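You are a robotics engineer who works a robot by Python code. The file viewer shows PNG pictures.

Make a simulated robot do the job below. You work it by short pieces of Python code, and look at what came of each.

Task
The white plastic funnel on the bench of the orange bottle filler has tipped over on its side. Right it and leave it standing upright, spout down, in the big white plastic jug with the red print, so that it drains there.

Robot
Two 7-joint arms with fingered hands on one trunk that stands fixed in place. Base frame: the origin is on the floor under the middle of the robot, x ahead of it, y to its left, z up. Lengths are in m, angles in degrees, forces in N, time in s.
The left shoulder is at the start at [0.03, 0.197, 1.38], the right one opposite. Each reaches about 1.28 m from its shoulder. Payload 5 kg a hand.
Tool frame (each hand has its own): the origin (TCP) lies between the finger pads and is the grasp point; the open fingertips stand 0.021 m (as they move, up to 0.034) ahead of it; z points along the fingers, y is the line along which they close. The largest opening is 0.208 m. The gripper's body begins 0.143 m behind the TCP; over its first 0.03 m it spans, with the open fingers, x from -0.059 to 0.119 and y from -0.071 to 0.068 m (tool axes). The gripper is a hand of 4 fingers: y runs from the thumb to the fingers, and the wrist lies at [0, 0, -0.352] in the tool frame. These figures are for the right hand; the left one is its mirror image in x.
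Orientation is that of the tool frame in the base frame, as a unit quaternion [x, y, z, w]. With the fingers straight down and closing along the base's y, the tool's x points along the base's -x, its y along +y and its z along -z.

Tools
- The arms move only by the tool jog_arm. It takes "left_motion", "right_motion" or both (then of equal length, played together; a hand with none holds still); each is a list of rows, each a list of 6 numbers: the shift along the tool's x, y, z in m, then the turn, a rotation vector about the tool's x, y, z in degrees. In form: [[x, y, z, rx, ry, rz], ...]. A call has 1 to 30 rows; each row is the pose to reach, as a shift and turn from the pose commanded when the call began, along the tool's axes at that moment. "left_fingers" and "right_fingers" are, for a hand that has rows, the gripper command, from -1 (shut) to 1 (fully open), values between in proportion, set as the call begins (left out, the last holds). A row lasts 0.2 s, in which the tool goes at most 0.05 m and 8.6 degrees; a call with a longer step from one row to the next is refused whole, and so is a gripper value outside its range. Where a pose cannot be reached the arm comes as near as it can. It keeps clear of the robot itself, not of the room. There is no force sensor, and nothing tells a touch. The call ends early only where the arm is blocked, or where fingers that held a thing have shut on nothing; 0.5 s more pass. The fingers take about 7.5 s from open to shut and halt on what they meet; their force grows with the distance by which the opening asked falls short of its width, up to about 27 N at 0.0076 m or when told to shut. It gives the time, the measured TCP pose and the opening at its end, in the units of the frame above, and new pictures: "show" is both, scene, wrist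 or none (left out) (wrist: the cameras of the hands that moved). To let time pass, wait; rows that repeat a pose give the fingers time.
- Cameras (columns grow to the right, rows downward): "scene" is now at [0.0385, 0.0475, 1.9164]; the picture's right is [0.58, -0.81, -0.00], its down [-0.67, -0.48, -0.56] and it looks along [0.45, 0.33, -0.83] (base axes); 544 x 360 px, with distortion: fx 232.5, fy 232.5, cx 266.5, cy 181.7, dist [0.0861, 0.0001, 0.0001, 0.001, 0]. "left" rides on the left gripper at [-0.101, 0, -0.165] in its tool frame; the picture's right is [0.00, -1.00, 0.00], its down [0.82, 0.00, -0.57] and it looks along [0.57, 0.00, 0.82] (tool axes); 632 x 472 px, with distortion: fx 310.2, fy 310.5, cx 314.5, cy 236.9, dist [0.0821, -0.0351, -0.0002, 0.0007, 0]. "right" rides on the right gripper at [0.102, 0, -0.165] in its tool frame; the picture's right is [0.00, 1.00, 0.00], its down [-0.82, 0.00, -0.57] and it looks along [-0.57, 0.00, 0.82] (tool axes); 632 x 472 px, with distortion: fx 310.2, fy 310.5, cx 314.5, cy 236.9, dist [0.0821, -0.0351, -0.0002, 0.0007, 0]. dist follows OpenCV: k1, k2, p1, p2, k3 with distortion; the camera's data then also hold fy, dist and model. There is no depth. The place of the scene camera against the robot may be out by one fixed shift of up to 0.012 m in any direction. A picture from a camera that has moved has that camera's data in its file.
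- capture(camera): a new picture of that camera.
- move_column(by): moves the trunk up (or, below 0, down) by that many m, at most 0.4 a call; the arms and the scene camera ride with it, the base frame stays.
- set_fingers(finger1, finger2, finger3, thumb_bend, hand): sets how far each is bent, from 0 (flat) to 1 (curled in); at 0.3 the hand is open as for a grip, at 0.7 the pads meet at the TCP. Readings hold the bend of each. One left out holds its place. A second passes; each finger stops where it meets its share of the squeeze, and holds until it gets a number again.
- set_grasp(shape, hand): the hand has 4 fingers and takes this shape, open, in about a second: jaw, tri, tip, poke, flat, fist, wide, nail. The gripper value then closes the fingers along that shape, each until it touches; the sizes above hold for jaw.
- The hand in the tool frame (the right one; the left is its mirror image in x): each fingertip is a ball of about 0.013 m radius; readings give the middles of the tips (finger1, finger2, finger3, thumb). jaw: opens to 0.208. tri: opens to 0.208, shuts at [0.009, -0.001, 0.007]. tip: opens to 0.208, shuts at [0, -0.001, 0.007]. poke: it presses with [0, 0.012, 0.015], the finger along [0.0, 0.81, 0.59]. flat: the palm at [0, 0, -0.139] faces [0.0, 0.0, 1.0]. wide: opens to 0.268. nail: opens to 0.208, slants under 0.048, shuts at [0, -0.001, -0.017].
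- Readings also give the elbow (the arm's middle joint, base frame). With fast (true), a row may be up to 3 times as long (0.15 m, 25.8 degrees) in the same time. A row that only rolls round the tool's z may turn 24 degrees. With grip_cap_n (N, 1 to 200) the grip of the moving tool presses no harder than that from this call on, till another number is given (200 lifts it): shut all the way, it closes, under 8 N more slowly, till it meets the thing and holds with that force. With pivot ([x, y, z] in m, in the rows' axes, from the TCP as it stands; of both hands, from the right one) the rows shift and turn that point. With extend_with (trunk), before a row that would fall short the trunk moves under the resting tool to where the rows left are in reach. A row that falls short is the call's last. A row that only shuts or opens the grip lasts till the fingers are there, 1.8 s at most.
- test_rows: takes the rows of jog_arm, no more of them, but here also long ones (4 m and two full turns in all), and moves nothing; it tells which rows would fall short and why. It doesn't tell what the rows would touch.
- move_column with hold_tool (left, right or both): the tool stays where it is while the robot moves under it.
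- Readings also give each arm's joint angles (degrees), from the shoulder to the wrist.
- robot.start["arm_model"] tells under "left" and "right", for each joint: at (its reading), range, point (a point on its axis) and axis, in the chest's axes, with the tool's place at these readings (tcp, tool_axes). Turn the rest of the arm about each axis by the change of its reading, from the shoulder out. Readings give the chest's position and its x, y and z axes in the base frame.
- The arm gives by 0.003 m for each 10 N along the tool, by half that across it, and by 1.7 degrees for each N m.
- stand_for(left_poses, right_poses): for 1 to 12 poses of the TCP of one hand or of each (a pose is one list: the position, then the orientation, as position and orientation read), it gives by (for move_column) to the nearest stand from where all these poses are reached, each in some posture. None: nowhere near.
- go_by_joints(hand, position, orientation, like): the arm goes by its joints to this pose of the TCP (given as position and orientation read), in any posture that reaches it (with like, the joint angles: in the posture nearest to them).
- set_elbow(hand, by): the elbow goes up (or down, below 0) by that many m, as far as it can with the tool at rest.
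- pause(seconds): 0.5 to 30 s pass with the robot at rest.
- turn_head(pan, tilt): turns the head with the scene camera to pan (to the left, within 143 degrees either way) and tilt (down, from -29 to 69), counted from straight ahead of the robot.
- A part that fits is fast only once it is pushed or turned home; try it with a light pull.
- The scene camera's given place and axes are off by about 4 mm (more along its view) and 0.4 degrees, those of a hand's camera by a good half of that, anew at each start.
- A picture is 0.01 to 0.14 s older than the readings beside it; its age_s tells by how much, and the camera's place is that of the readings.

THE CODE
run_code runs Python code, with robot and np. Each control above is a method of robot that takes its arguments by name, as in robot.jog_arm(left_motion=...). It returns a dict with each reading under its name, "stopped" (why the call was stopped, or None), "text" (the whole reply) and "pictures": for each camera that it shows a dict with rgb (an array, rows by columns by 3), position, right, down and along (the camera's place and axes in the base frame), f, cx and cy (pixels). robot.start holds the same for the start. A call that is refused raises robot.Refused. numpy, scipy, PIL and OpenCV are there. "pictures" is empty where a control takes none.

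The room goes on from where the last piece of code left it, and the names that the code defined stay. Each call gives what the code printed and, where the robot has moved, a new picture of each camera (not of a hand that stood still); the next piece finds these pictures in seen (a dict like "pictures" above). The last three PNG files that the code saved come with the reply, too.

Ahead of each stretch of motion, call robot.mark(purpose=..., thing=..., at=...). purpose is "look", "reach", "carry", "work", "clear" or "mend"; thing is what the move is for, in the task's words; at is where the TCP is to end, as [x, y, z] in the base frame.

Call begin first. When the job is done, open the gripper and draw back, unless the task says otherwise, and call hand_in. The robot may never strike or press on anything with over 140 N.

Request:
begin()

```text
The code runs in /workdir/runs/start0.
t: 0.0
left_position: [0.4034, 0.6101, 1.178]
left_orientation: [0.0, 1.0, -0.001, -0.001]
left_finger_gap: 0.2078
left_shape: jaw
left_bend: [0.3, 0.3, 0.3, 0.3]
left_fingertips: [[-0.0373, 0.1177, 0.0075], [-0.0002, 0.1179, 0.0079], [0.037, 0.1173, 0.0072], [0.0001, -0.1197, 0.0054]]
left_joint angles: [36.2, 6.4, -6.5, 113.9, -19.0, 47.4, 58.9]
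left_elbow: [0.1035, 0.4165, 1.8011]
right_position: [0.4306, -0.2983, 1.1883]
right_orientation: [0.0, 1.0, -0.001, -0.002]
right_finger_gap: 0.2081
right_shape: jaw
right_bend: [0.3, 0.3, 0.3, 0.3]
right_fingertips: [[0.0369, 0.1157, 0.0085], [-0.0009, 0.116, 0.009], [-0.0371, 0.1152, 0.0095], [-0.0005, -0.1191, 0.0061]]
right_joint angles: [1.2, 2.4, -4.8, 133.6, -28.3, 45.4, -75.6]
right_elbow: [0.0943, -0.3639, 1.826]
trunk travel left (down, up): [-0.232, 0.258]
chest position: [0.0036, -0.0001, 1.3774]
chest axes: [[1.0, 0.0, -0.0022], [0.0, 1.0, -0.0009], [0.0022, 0.0009, 1.0]]
head pan, tilt: [35.6, 55.9]
at 0 s; pictures: scene, right, left
```

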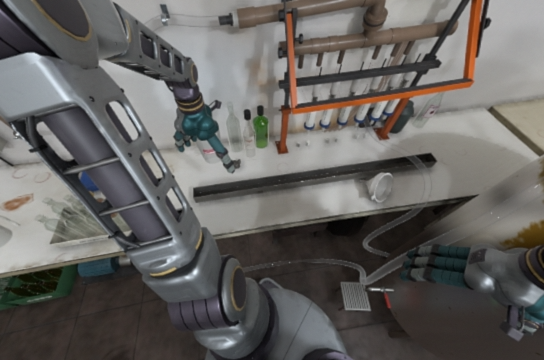

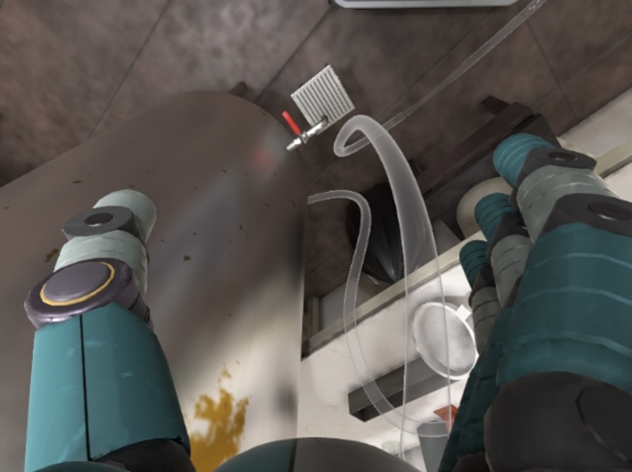

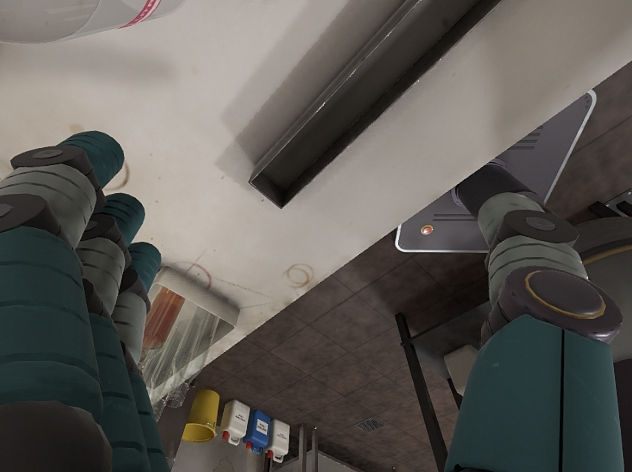

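```python
from PIL import Image
import cv2, json
S=robot.start
print(S.keys())
for k,p in S['pictures'].items():
    print(k,{a:b for a,b in p.items() if a!='rgb'})
print(S['arm_model'])
im=Image.fromarray(S['pictures']['scene']['rgb'])
im.resize((1632,1080),Image.LANCZOS).save('s.png')
im.crop((150,70,310,200)).resize((1280,1040),Image.LANCZOS).save('s2.png')
im.crop((320,130,460,250)).resize((1260,1080),Image.LANCZOS).save('s3.png')
```

```text
dict_keys(['stopped', 'text', 't', 'left_position', 'left_orientation', 'left_finger_gap', 'left_shape', 'left_bend', 'left_fingertips', 'left_joint angles', 'left_elbow', 'right_position', 'right_orientation', 'right_finger_gap', 'right_shape', 'right_bend', 'right_fingertips', 'right_joint angles', 'right_elbow', 'trunk travel left (down, up)', 'chest position', 'chest axes', 'head pan, tilt', 'pictures', 'arm_model'])
scene {'position': array([0.0385, 0.0475, 1.9164]), 'right': array([ 5.820e-01, -8.132e-01, -5.000e-04]), 'down': array([-0.6746, -0.4824, -0.5588]), 'along': array([ 0.4542,  0.3256, -0.8293]), 'f': 232.5, 'cx': 266.5, 'cy': 181.7, 'fy': 232.5, 'dist': array([0.0861, 0.0001, 0.0001, 0.001 , 0.    ]), 'model': 'radial', 'age_s': 0.05}
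right {'position': array([ 0.3299, -0.2974,  1.3525]), 'right': array([4.e-03, 1.e+00, 4.e-04]), 'down': array([ 0.8209, -0.0035,  0.5711]), 'along': array([ 0.5712, -0.0019, -0.8209]), 'f': 310.2, 'cx': 314.5, 'cy': 236.9, 'fy': 310.5, 'dist': array([ 0.0821, -0.0351, -0.0002,  0.0007,  0.    ]), 'model': 'radial', 'age_s': 0.031}
left {'position': array([0.5058, 0.6107, 1.3416]), 'right': array([ 5.2e-03, -1.0e+00, -3.0e-04]), 'down': array([-0.8198, -0.0044,  0.5727]), 'along': array([-0.5727, -0.0027, -0.8198]), 'f': 310.2, 'cx': 314.5, 'cy': 236.9, 'fy': 310.5, 'dist': array([ 0.0821, -0.0351, -0.0002,  0.0007,  0.    ]), 'model': 'radial', 'age_s': 0.033}
{'left': {'at': [36.18, 6.43, -6.48, 113.9, -18.98, 47.42, 58.86], 'range': [[-129.0, 129.0], [-84.0, 118.0], [-147.0, 147.0], [2.0, 147.0], [-164.0, 164.0], [-115.0, 115.0], [-172.0, 172.0]], 'point': [[0.0273, 0.1347, -0.1653], [0.0269, 0.1956, 0.002], [0.0396, 0.2533, 0.1328], [0.1007, 0.4135, 0.4236], [0.2063, 0.4937, 0.3584], [0.3963, 0.6082, 0.156], [0.3966, 0.6083, 0.086]], 'axis': [[-0.0021, 0.342, 0.9397], [-0.5897, 0.7585, -0.2774], [-0.0884, -0.402, -0.9114], [-0.6765, 0.6958, -0.2413], [-0.6326, -0.3814, 0.6741], [-0.5172, 0.8559, -0.0011], [-0.0036, -0.0009, 1.0]], 'slides': [False, False, False, False, False, False, False], 'tcp': [0.3976, 0.6085, -0.1961], 'tool_axes': [[-1.0, -0.0001, -0.0036], [-0.0001, 1.0, 0.0009], [0.0036, 0.0009, -1.0]]}, 'right': {'at': [1.16, 2.42, -4.78, 133.64, -28.33, 45.37, -75.58], 'range': [[-129.0, 129.0], [-84.0, 118.0], [-147.0, 147.0], [2.0, 147.0], [-164.0, 164.0], [-115.0, 115.0], [-172.0, 172.0]], 'point': [[0.0273, -0.137, -0.1656], [0.0269, -0.1982, 0.0016], [0.0327, -0.2476, 0.1362], [0.0889, -0.3664, 0.4472], [0.2175, -0.3545, 0.3754], [0.4252, -0.3011, 0.1652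], [0.4254, -0.3011, 0.0952]], 'axis': [[0.0021, 0.3438, -0.9391], [0.0195, 0.9389, 0.3438], [0.0401, -0.3443, 0.938], [0.1026, 0.9352, 0.3389], [0.6917, 0.1778, -0.7], [-0.2489, 0.9685, 0.0], [0.0035, 0.0009, -1.0]], 'slides': [False, False, False, False, False, False, False], 'tcp': [0.4264, -0.3008, -0.187], 'tool_axes': [[-1.0, 0.0001, -0.0035], [0.0001, 1.0, 0.0008], [0.0035, 0.0009, -1.0]]}}
at 0 s; pictures: s.png, s2.png, s3.png
```

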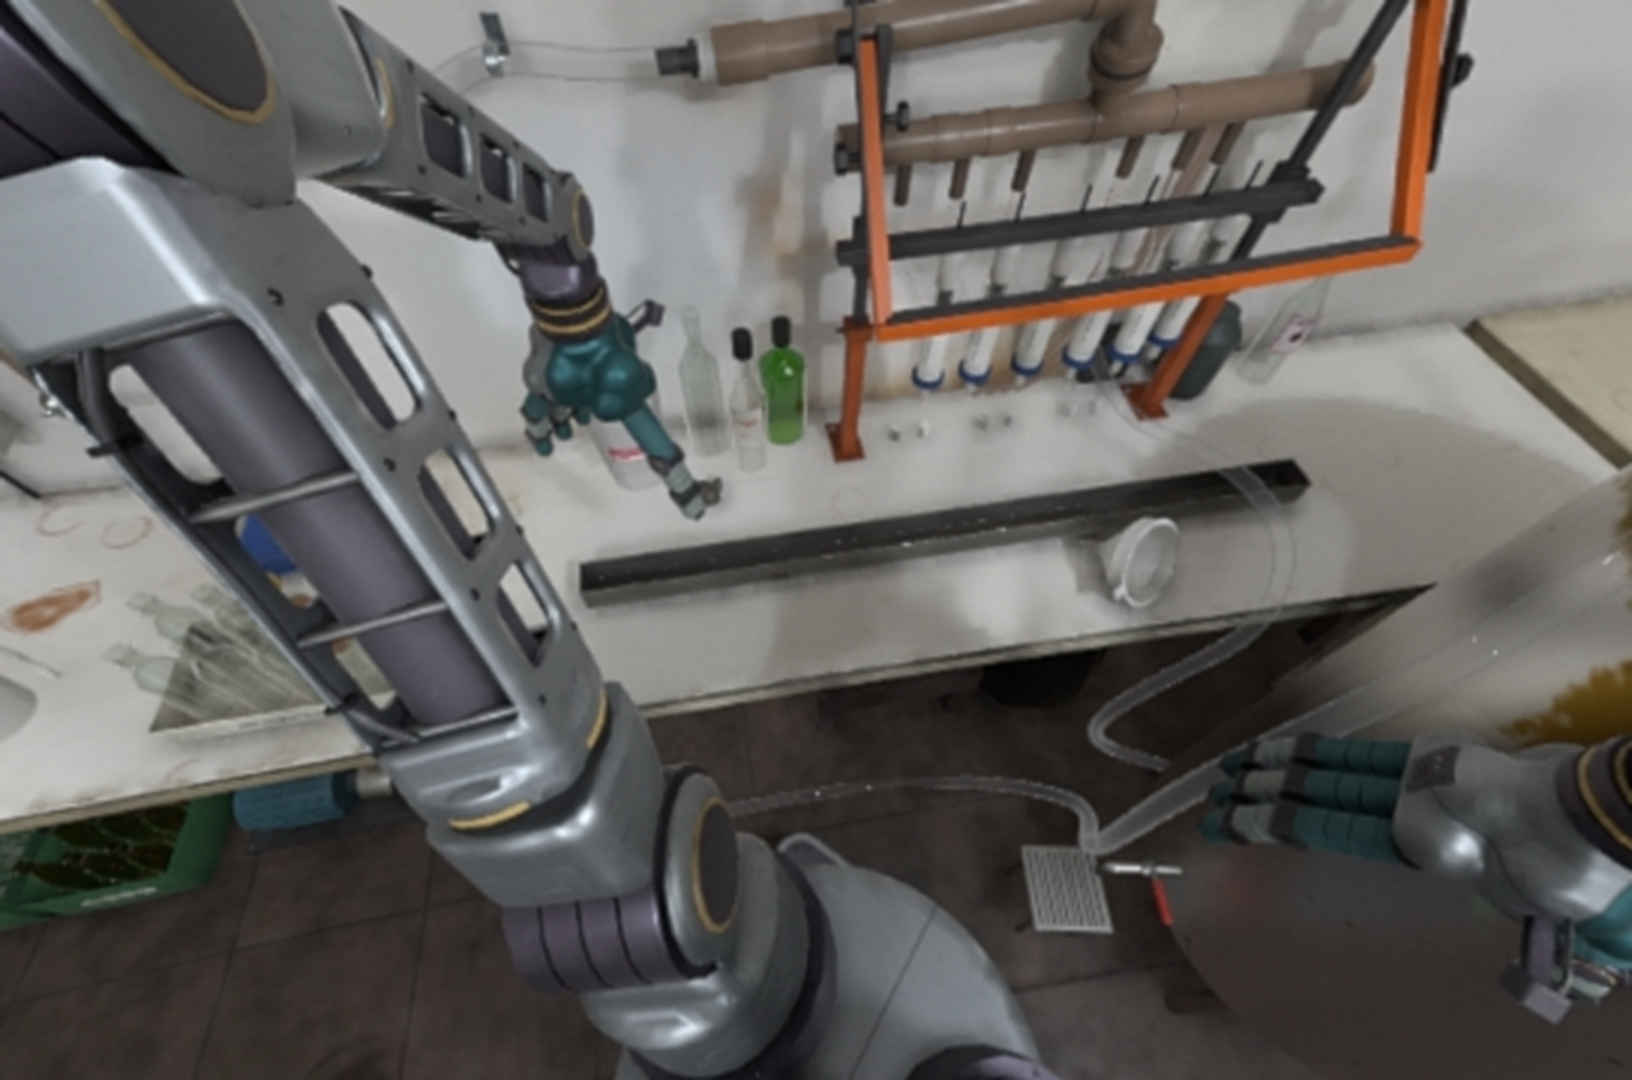

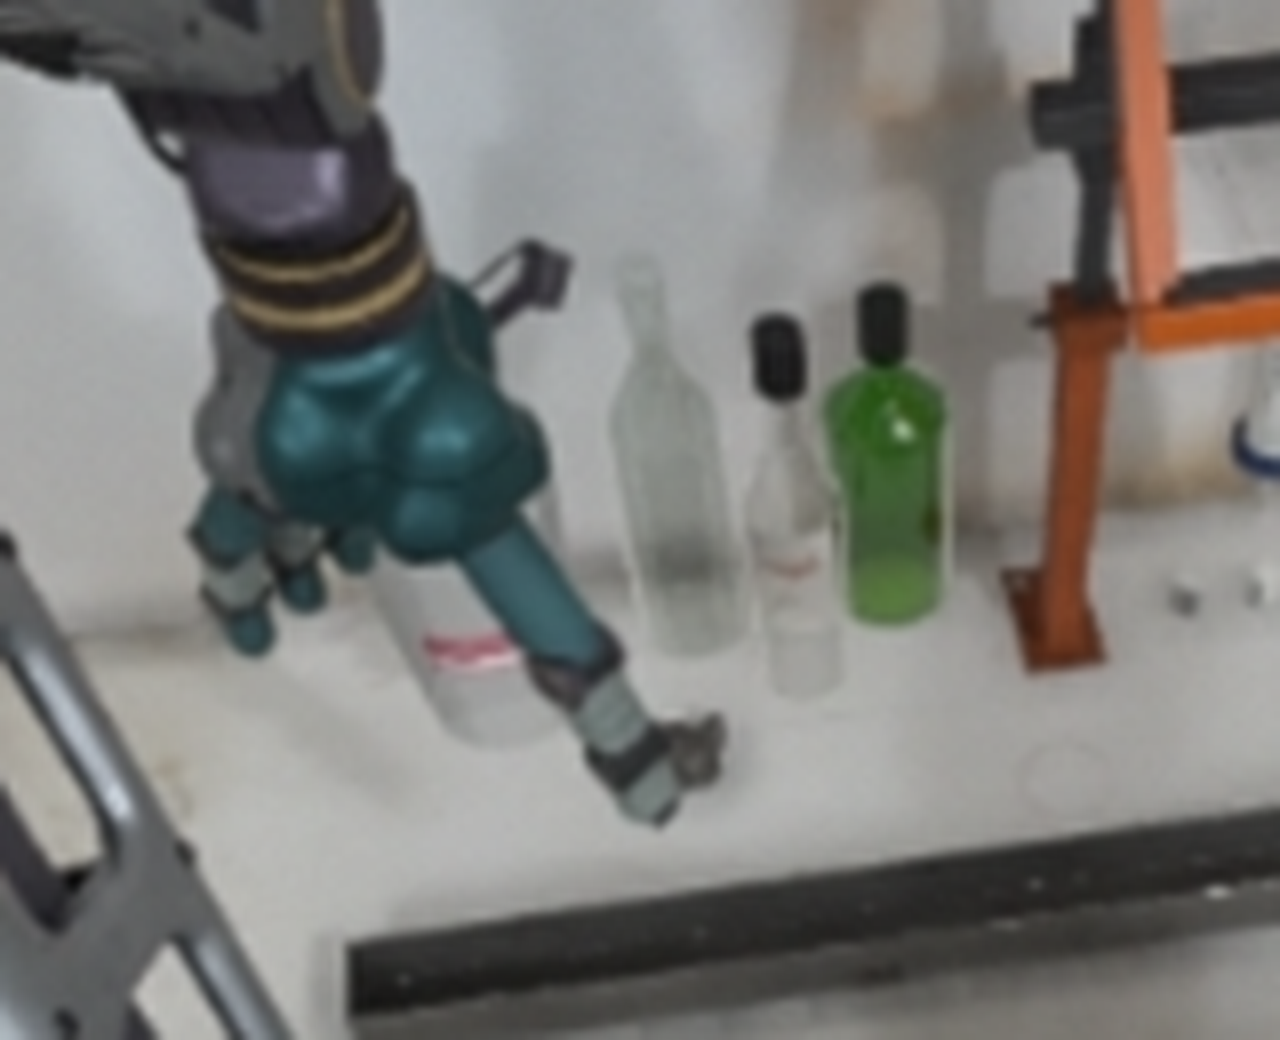

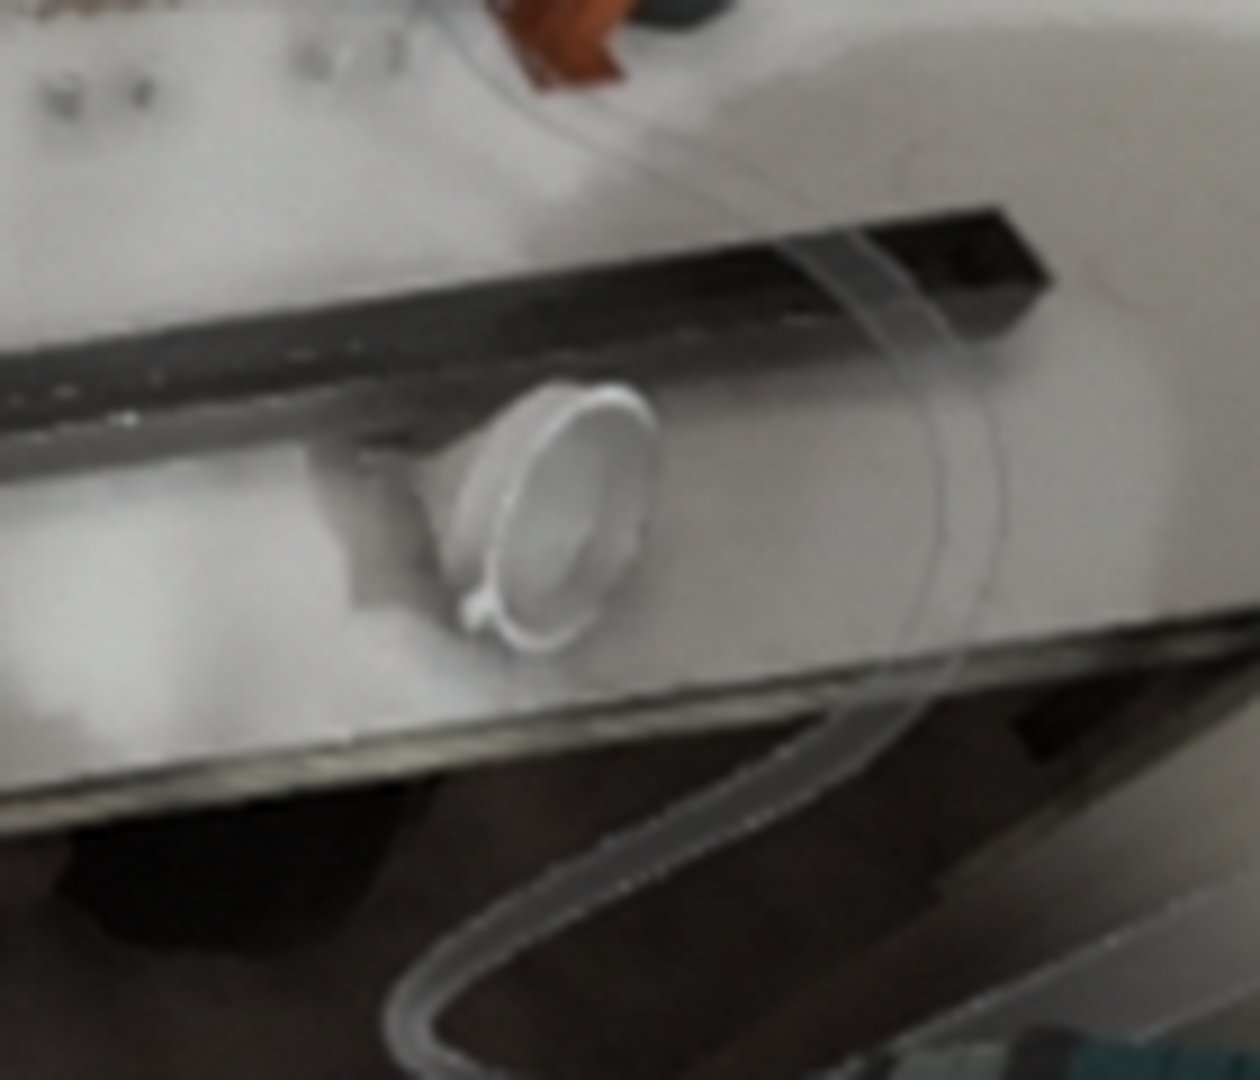

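```python
from scipy.spatial.transform import Rotation as Rot
from scipy.optimize import least_squares
np.set_printoptions(precision=4,suppress=True,linewidth=160)
def Kd(p): return np.array([[p['f'],0,p['cx']],[0,p['fy'],p['cy']],[0,0,1.]]),np.array(p['dist'],float)
def Rc(p): return np.array([p['right'],p['down'],p['along']],float)
def ray(p,u,v):
    K,d=Kd(p)
    x=cv2.undistortPointsIter(np.array([[[u,v]]],float),K,d,None,None,(3,100,1e-9))[0,0]
    r=Rc(p).T@np.array([x[0],x[1],1.]); return np.array(p['position'],float), r/np.linalg.norm(r)
def proj(p,X):
    X=np.atleast_2d(X); K,d=Kd(p)
    c=(X-np.array(p['position']))@Rc(p).T
    return cv2.projectPoints(c.reshape(-1,1,3),np.zeros(3),np.zeros(3),K,d)[0][:,0]
def onz(p,u,v,z):
    o,r=ray(p,u,v); return o+r*(z-o[2])/r[2]
def tri(*obs):
    A=np.zeros((3,3));b=np.zeros(3);L=[]
    for p,u,v in obs:
        o,r=ray(p,u,v);M=np.eye(3)-np.outer(r,r);A+=M;b+=M@o;L.append((o,M))
    X=np.linalg.solve(A,b)
    return X,[round(float(np.linalg.norm(M@(X-o))),4) for o,M in L]
from PIL import ImageDraw
def crop(p,box,s,name,pts=None,lines=None,grid=10,gain=None):
    a=p['rgb']
    if gain is not None:
        a=np.clip((a.astype(float)-gain[0])*255/(gain[1]-gain[0]),0,255).astype(np.uint8)
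    im=Image.fromarray(a).crop(box).resize(((box[2]-box[0])*s,(box[3]-box[1])*s),Image.BICUBIC)
    d=ImageDraw.Draw(im)
    T=lambda q:((q[0]+.5-box[0])*s,(q[1]+.5-box[1])*s)
    if grid:
        for u in range((box[0]//grid+1)*grid,box[2],grid):
            x=T((u,0))[0]; d.line([(x,0),(x,8)],fill=(255,255,0)); d.text((x+2,8),str(u),fill=(255,255,0))
        for v in range((box[1]//grid+1)*grid,box[3],grid):
            y=T((0,v))[1]; d.line([(0,y),(8,y)],fill=(255,255,0)); d.text((10,y-4),str(v),fill=(255,255,0))
    if pts is not None:
        for q in proj(p,np.array(pts)):
            x,y=T(q); d.ellipse([x-2,y-2,x+2,y+2],fill=(255,0,0))
    if lines is not None:
        for l in lines:
            d.line([T(q) for q in proj(p,np.array(l))],fill=(0,255,0))
    im.save(name)
P0=S['pictures']
crop(P0['right'],(290,250,510,472),5,'a.png')
crop(P0['left'],(0,0,632,330),2,'b.png',grid=50)
crop(P0['scene'],(180,140,480,250),5,'c.png')
```

```text
at 0 s; pictures: a.png, b.png, c.png
```

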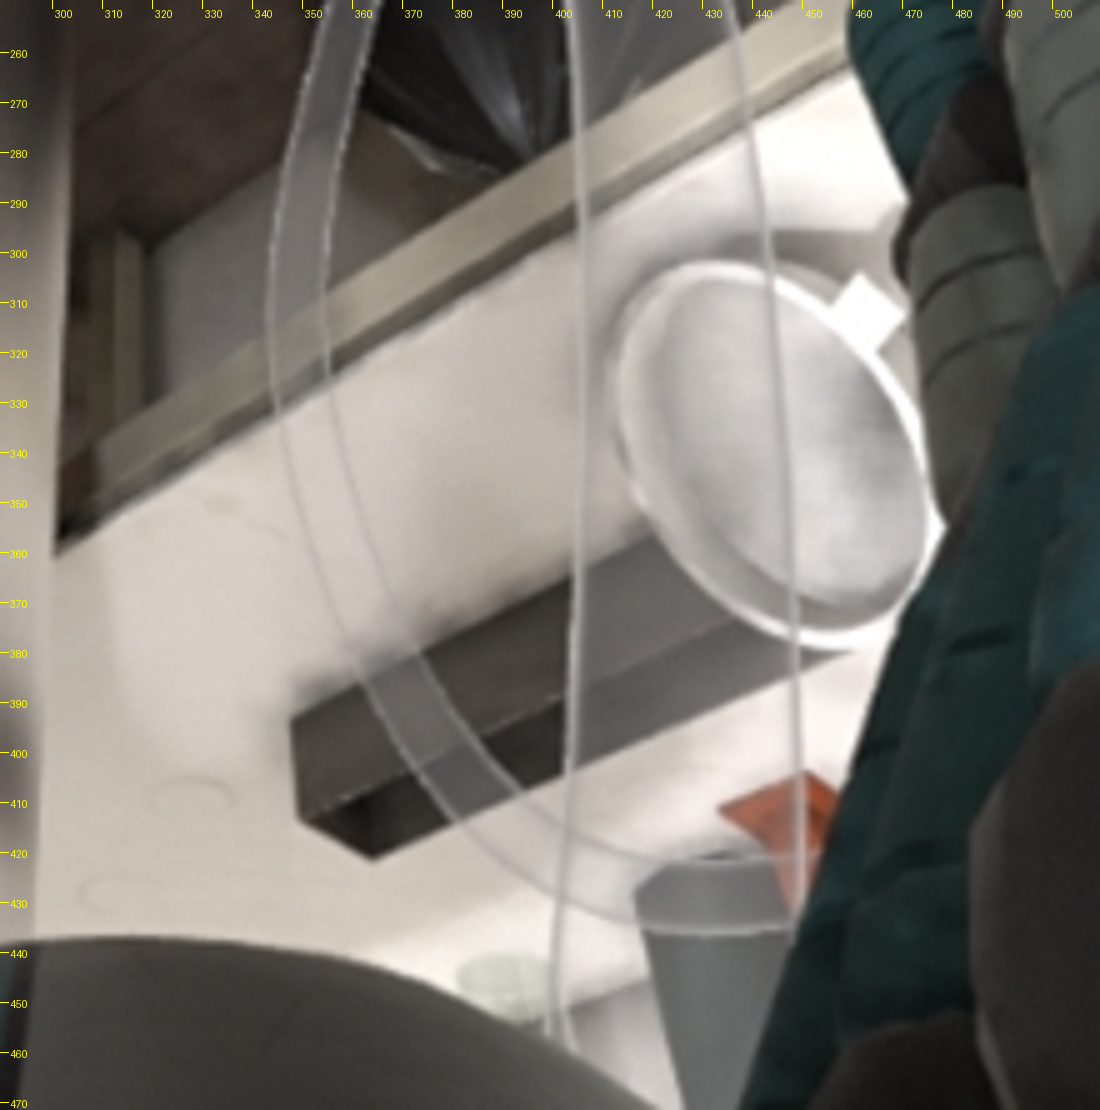

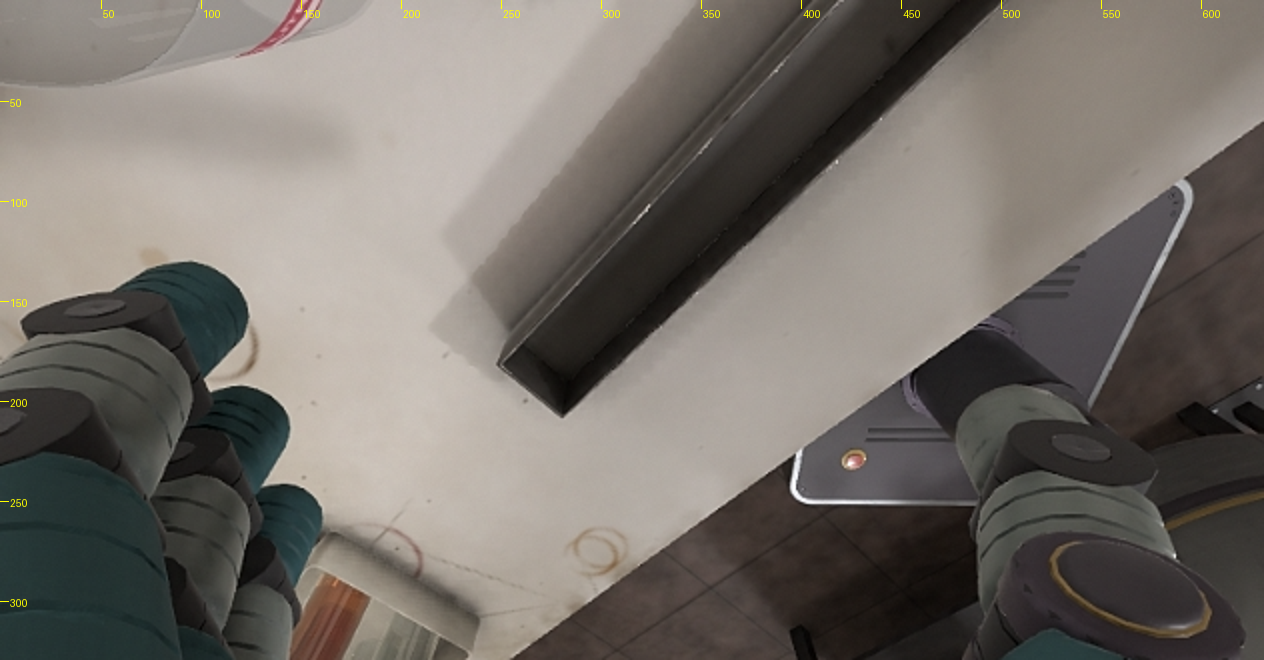

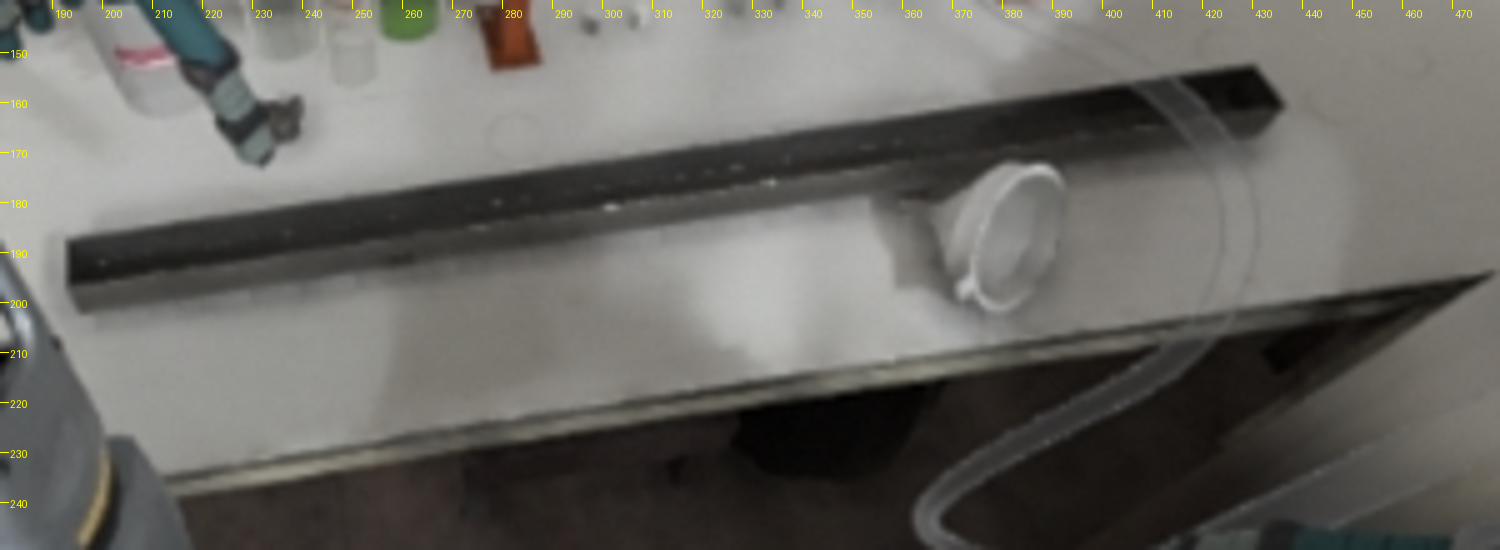

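```python
sc,ri,le=P0['scene'],P0['right'],P0['left']
print('tray L far',tri((sc,193,187.5),(le,248,181)))
print('tray L near',tri((sc,193,196.5),(le,281,208)))
print('tray R far',tri((sc,430.5,152.5),(ri,364,421.5)))
print('tray R near',tri((sc,436.5,160.5),(ri,349,413.5)))
print('tray R near bottom',tri((sc,431,167),(ri,347.5,393)))
print('tab',tri((sc,372.3,197.5),(ri,463,312)))
print('foot',tri((sc,389,138),(ri,433,411)),tri((sc,379,139.5),(ri,451,403.5)))
crop(sc,(345,160,405,215),18,'a.png',gain=(60,230),grid=5)
crop(ri,(400,290,490,390),11,'b.png',gain=(120,255),grid=5)
```

```text
tray L far (array([0.3283, 0.6975, 0.9559]), [0.0018, 0.0018])
tray L near (array([0.2908, 0.6556, 0.9627]), [0.0011, 0.0011])
tray R far (array([ 1.2415, -0.1668,  0.928 ]), [0.0017, 0.0017])
tray R near (array([ 1.2095, -0.2082,  0.9225]), [0.0005, 0.0005])
tray R near bottom (array([ 1.2037, -0.2092,  0.8726]), [0.0025, 0.0025])
tab (array([ 0.7756, -0.0287,  0.9577]), [0.0025, 0.0025])
foot (array([1.287 , 0.0447, 0.877 ]), [0.0031, 0.0031]) (array([1.2435, 0.0869, 0.877 ]), [0.0026, 0.0026])
at 0 s; pictures: a.png, b.png
```

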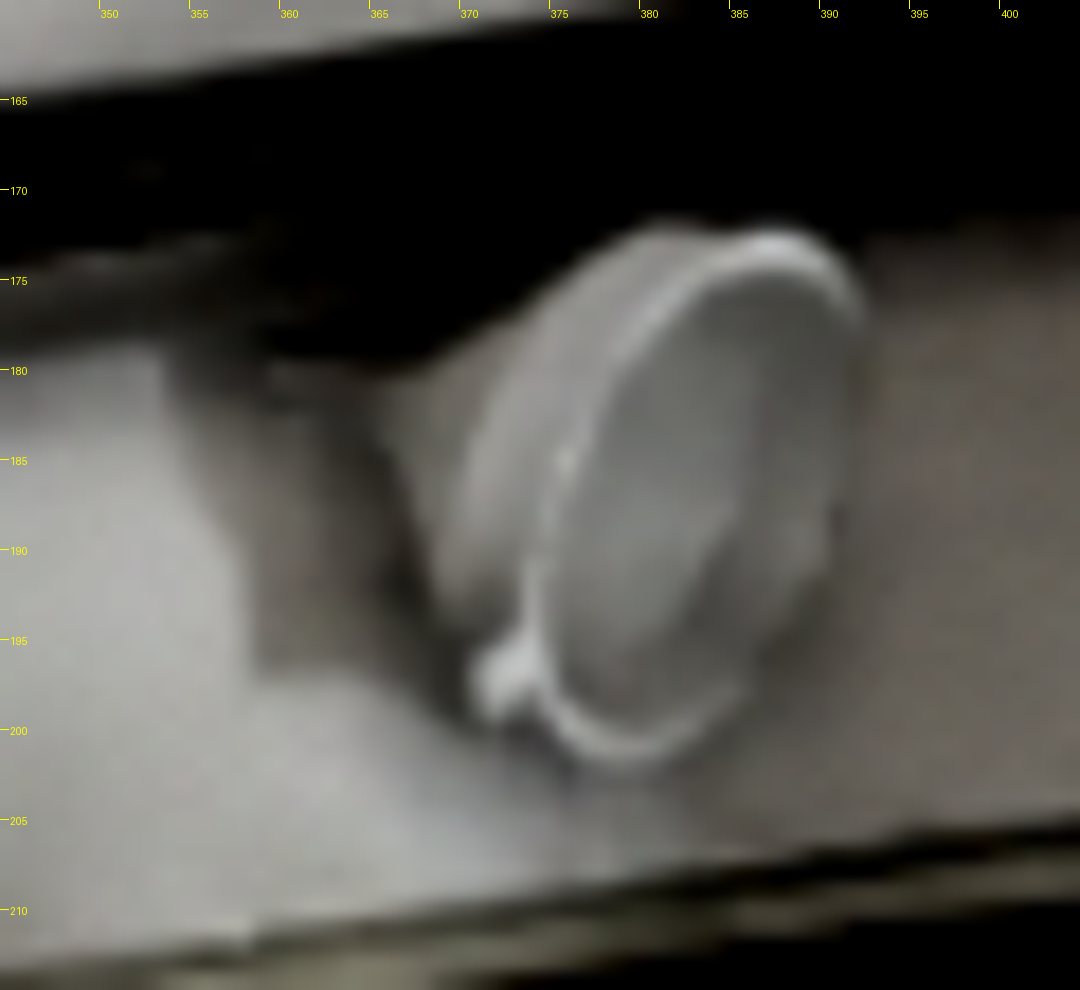

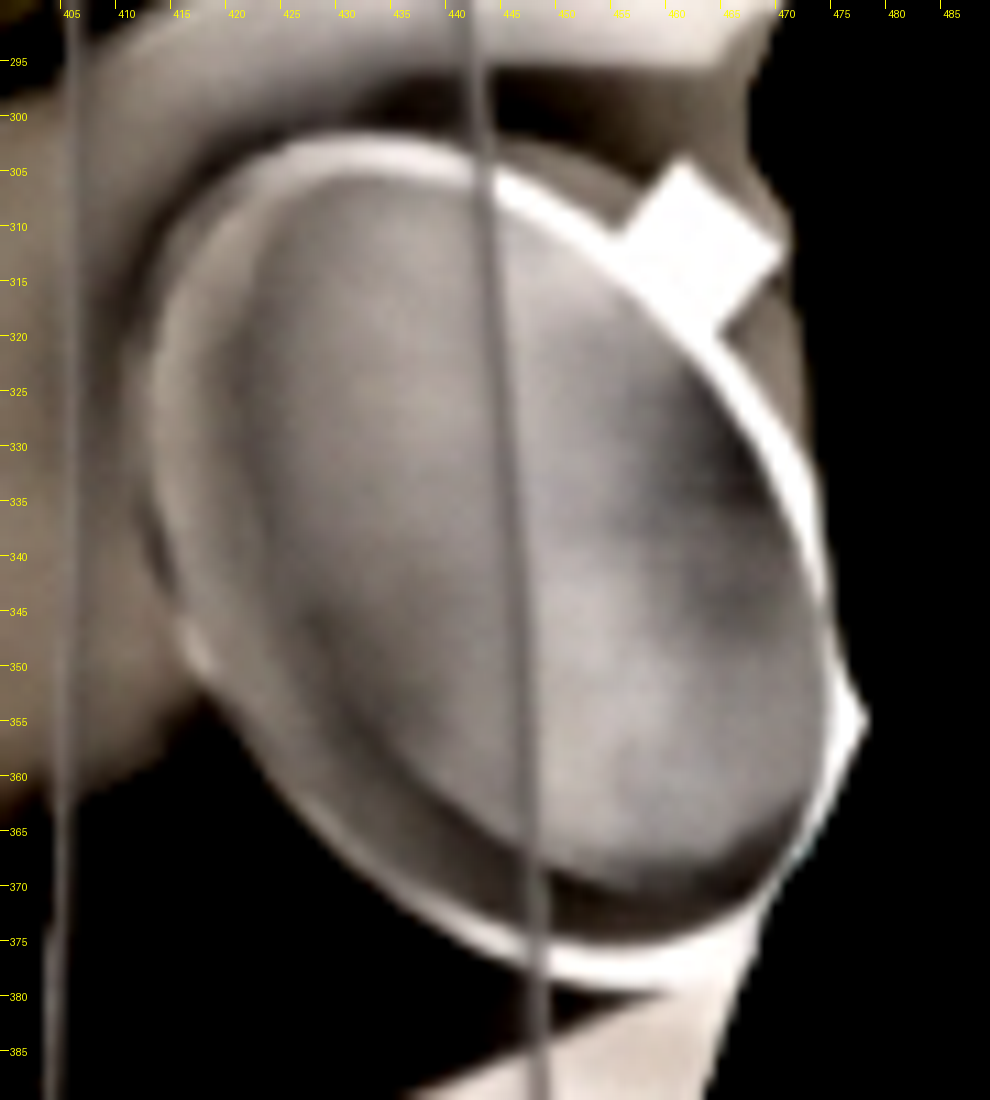

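```python
def circ(c,n,r,N=200):
    n=np.array(n,float);n/=np.linalg.norm(n)
    a=np.cross(n,[0,0,1.]) if abs(n[2])<.95 else np.cross(n,[0,1.,0]);a/=np.linalg.norm(a);b=np.cross(n,a)
    t=np.linspace(0,2*np.pi,N)[:,None]
    return np.array(c)+r*(np.cos(t)*a+np.sin(t)*b)
def nv(az,el): az,el=np.radians([az,el]);return np.array([np.cos(az)*np.cos(el),np.sin(az)*np.cos(el),np.sin(el)])
def d2poly(q,P):
    A=P[:-1];B=P[1:];out=[]
    for x in q:
        t=np.clip(((x-A)*(B-A)).sum(1)/((B-A)**2).sum(1),0,1);out.append(np.linalg.norm(A+t[:,None]*(B-A)-x,axis=1).min())
    return np.array(out)
def px(pts,box,s): return np.array(pts,float)/s+np.array(box[:2])-.5
rim_s=px([(770,245),(700,272),(640,335),(595,410),(565,460),(545,530),(535,600),(540,680),(575,732),(630,750),(690,728),(740,690),(815,560),(850,305),(820,262)],(345,160),18)
rim_r=px([(370,152),(440,162),(520,195),(590,240),(720,360),(790,455),(840,700),(700,950),(620,965),(490,945),(400,895),(300,810),(200,660),(160,480),(175,320),(225,215),(290,165)],(400,290),11)
def fitrim(obs,x0):
    def f(x):
        C=circ(x[:3],nv(x[3],x[4]),x[5])
        return np.concatenate([d2poly(q,proj(p,C)) for p,q in obs])
    r=least_squares(f,x0,x_scale=[.01,.01,.01,5,5,.01]);return r.x,np.sqrt((r.fun**2).mean())
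print(fitrim([(sc,rim_s),(ri,rim_r)],[.82,-.02,.94,-90,30,.06]))
for z in (.88,.9):
    print(z,'spout tip',onz(sc,359.5,180.5,z+.005),'edge',onz(sc,215,235.5,z),onz(sc,470,194.5,z),'edge ri',onz(ri,302,360,z),onz(ri,458,264,z),'edge le',onz(le,256,329,z),onz(le,631,61,z))
    print('jug front bottom',onz(sc,212,163,z),'bottles',onz(sc,236,148,z),onz(sc,250,153,z),onz(sc,261,143,z),'foot',onz(sc,282,148,z))
```

```text
(array([  0.8364,  -0.0514,   0.968 , -18.8031, -24.3096,   0.0651]), np.float64(3.149630671125405))
0.88 spout tip [0.8958 0.0568 0.885 ] edge [0.2241 0.4736 0.88  ] [ 1.1238 -0.3991  0.88  ] edge ri [ 1.0364 -0.3316  0.88  ] [ 0.7239 -0.0202  0.88  ] edge le [-0.0715  0.7404  0.88  ] [0.4546 0.2134 0.88  ]
jug front bottom [0.5305 0.7794 0.88  ] bottles [0.697  0.7422 0.88  ] [0.7147 0.6509 0.88  ] [0.816  0.6455 0.88  ] foot [0.856  0.5201 0.88  ]
0.9 spout tip [0.8792 0.0566 0.905 ] edge [0.2205 0.4654 0.9   ] [ 1.1029 -0.3905  0.9   ] edge ri [ 1.0065 -0.3301  0.9   ] [ 0.7073 -0.0319  0.9   ] edge le [-0.0465  0.7348  0.9   ] [0.4568 0.2306 0.9   ]
jug front bottom [0.521  0.7653 0.9   ] bottles [0.6843 0.7288 0.9   ] [0.7016 0.6392 0.9   ] [0.8009 0.6339 0.9   ] foot [0.8403 0.5109 0.9   ]
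at 0 s; pictures: none, as the robot has not moved
```

```python
res=[]
for az in (-150,-120,-100,-70):
  for el in (15,35):
    res.append(fitrim([(sc,rim_s),(ri,rim_r)],[.83,-.05,.95,az,el,.068]))
for r in sorted(res,key=lambda r:r[1])[:4]: print(r)
for z in (.88,.89,.9,.91,.92):
    E=[onz(sc,215,235.5,z),onz(sc,470,194.5,z),onz(ri,302,360,z),onz(ri,458,264,z),onz(le,256,329,z),onz(le,631,61,z)]
    E=np.array(E); print(z,(E[:,0]+E[:,1])/2**.5)
```

```text
(array([   0.8545,   -0.0491,    0.9557, -105.9376,   27.3321,    0.0698]), np.float64(0.8173623655708584))
(array([   0.8545,   -0.0491,    0.9557, -105.9376,   27.3321,    0.0698]), np.float64(0.8173623655990945))
(array([   0.8545,   -0.0491,    0.9557, -105.9376,   27.3321,    0.0698]), np.float64(0.8173623658591199))
(array([   0.8545,   -0.0491,    0.9557, -105.9376,   27.3321,    0.0698]), np.float64(0.8173623658685641))
0.88 [0.4934 0.5124 0.4983 0.4976 0.473  0.4724]
0.89 [0.4892 0.508  0.4883 0.4876 0.4798 0.4792]
0.9 [0.485  0.5037 0.4782 0.4775 0.4867 0.4861]
0.91 [0.4808 0.4993 0.4682 0.4675 0.4935 0.493 ]
0.92 [0.4767 0.495  0.4581 0.4574 0.5004 0.4998]
at 0 s; pictures: none, as the robot has not moved
```

```python
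robot.mark(purpose="look",thing="white plastic funnel and what stands around it",at=[0.4034,0.6101,1.178])
r=robot.turn_head(pan=-5,tilt=38)
sc2=r['pictures']['scene'];print({a:b for a,b in sc2.items() if a!='rgb'})
crop(sc2,(0,0,544,360),3,'a.png',grid=20)
```

```text
{'position': array([ 0.0707, -0.0069,  1.9439]), 'right': array([-0.0887, -0.9961,  0.0011]), 'down': array([-0.6158,  0.054 , -0.7861]), 'along': array([ 0.7829, -0.0704, -0.6181]), 'f': 232.5, 'cx': 266.5, 'cy': 181.7, 'fy': 232.5, 'dist': array([0.0861, 0.0001, 0.0001, 0.001 , 0.    ]), 'model': 'radial', 'age_s': 0.054}
at 1 s; pictures: scene, a.png
```

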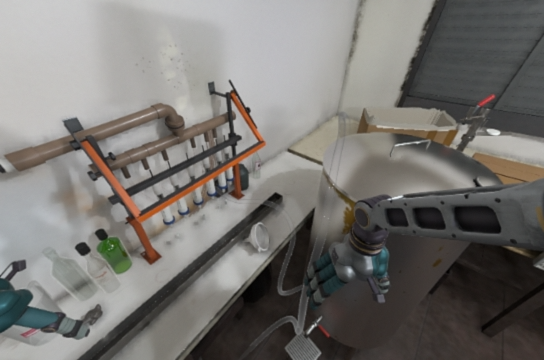

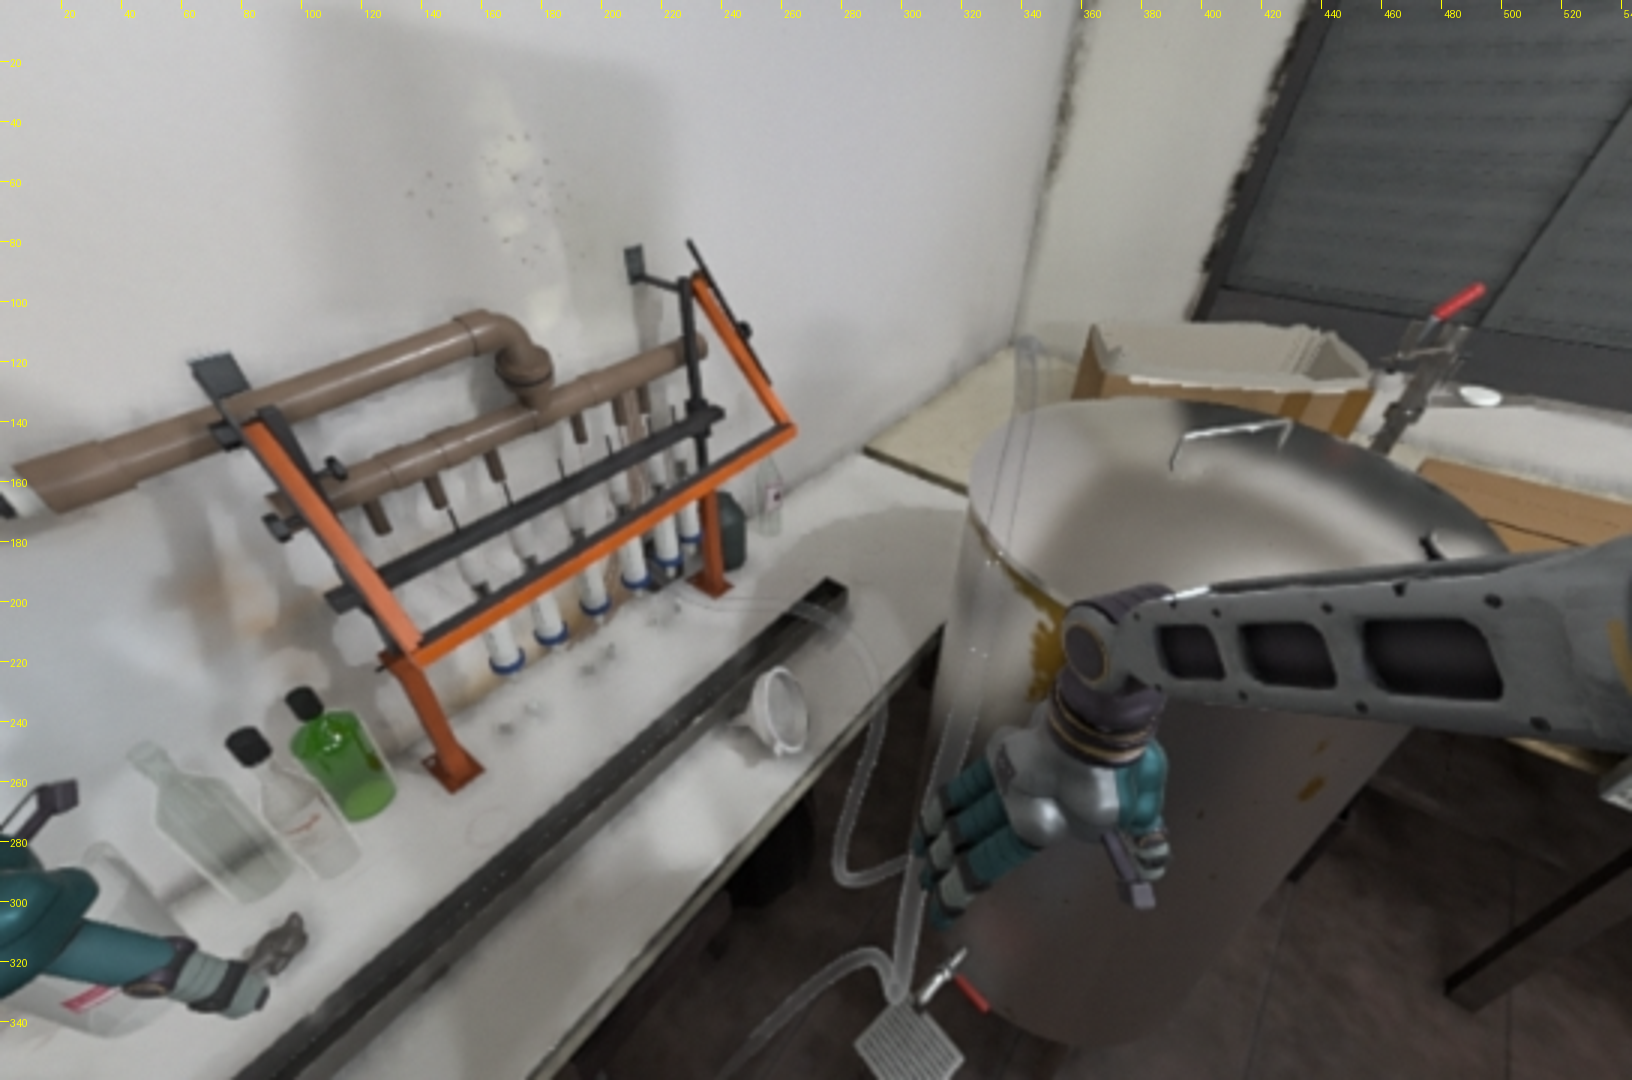

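```python
q=lambda x,y:(x/3-.5,y/3-.5)
print('handle L',tri((sc,*q(880,335)),(sc2,*q(418,662))))
print('handle R',tri((sc,*q(1419,250)),(sc2,*q(796,431))))
print('pivot L',tri((sc,*q(868,42)),(sc2,*q(252,423))))
print('post top L',tri((sc,*q(857,325)),(sc2,*q(398,657))))
print('foot L',tri((sc,*q(835,462)),(sc2,*q(453,794))),onz(sc2,*q(453,794),.895),onz(sc,*q(835,462),.895))
print('green cap',tri((sc,*q(781,323)),(sc2,*q(302,695))))
print('cap2',tri((sc,*q(741,334)),(sc2,*q(243,738))))
# upright hose: plane from right cam, rays from sc2
def planehit(pa,uv1,uv2,pb,uv):
    o,r1=ray(pa,*uv1);_,r2=ray(pa,*uv2);n=np.cross(r1,r2);ob,rb=ray(pb,*uv);return ob+rb*((o-ob)@n)/(rb@n)
for uv in [(1027,350),(1015,500),(990,600),(965,700),(935,790),(905,950)]:
    X=planehit(ri,(424,300),(425,440),sc2,q(*uv));print('hose',X,proj(ri,X))
for uv,a,b in [((880,700),(349,300),(351,335)),((865,655),(351,335),(365,382)),((820,615),(365,382),(388,412)),((740,603),(410,426),(445,429))]:
    X=planehit(ri,a,b,sc2,q(*uv));print('hose2',X,proj(ri,X))
X=planehit(ri,(304,250),(297,430),sc2,q(968,500));print('tank',X)
X=planehit(ri,(304,250),(297,430),sc2,q(945,640));print('tank',X)
crop(sc2,(230,210,285,265),18,'a.png',gain=(60,230),grid=5)
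crop(sc2,(0,240,120,360),9,'b.png',gain=(60,230),grid=5)
crop(le,(0,0,220,110),6,'c.png',gain=(60,230),grid=10)
```

```text
handle L (array([0.653 , 0.3695, 1.352 ]), [0.0017, 0.0017])
handle R (array([ 1.1073, -0.0904,  1.3738]), [0.0016, 0.0016])
pivot L (array([0.8051, 0.5077, 1.5695]), [0.0001, 0.0001])
post top L (array([0.8057, 0.4904, 1.2102]), [0.003, 0.003])
foot L (array([0.8525, 0.5433, 0.8144]), [0.0027, 0.0027]) [0.7945 0.5017 0.895 ] [0.7951 0.5094 0.895 ]
green cap (array([0.8411, 0.6643, 1.1111]), [0.0031, 0.0031])
cap2 (array([0.7089, 0.6421, 1.1855]), [0.0033, 0.0033])
hose [ 0.7541 -0.3044  1.6488] [[-7.7214e+12  7.6889e+14]]
hose [ 0.6604 -0.2858  1.5252] [[ -10659.9305 -313070.043 ]]
hose [ 0.6182 -0.2638  1.423 ] [[308.0283 173.0799]]
hose [ 0.5737 -0.2396  1.3119] [[425.5006 570.3751]]
hose [ 0.5401 -0.2106  1.1913] [[424.1033 337.244 ]]
hose [ 0.4492 -0.1711  0.9984] [[425.8628 144.6826]]
hose2 [ 0.8787 -0.2231  0.9438] [[351.4006 341.6976]]
hose2 [ 0.9193 -0.1982  1.0198] [[367.1598 389.2156]]
hose2 [ 1.1109 -0.1401  0.9399] [[379.3316 400.6825]]
hose2 [1.0756 0.0216 1.0193] [[462.6196 430.534 ]]
tank [ 0.8989 -0.3278  1.3603]
tank [ 0.8914 -0.3287  1.0753]
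at 1 s; pictures: a.png, b.png, c.png
```

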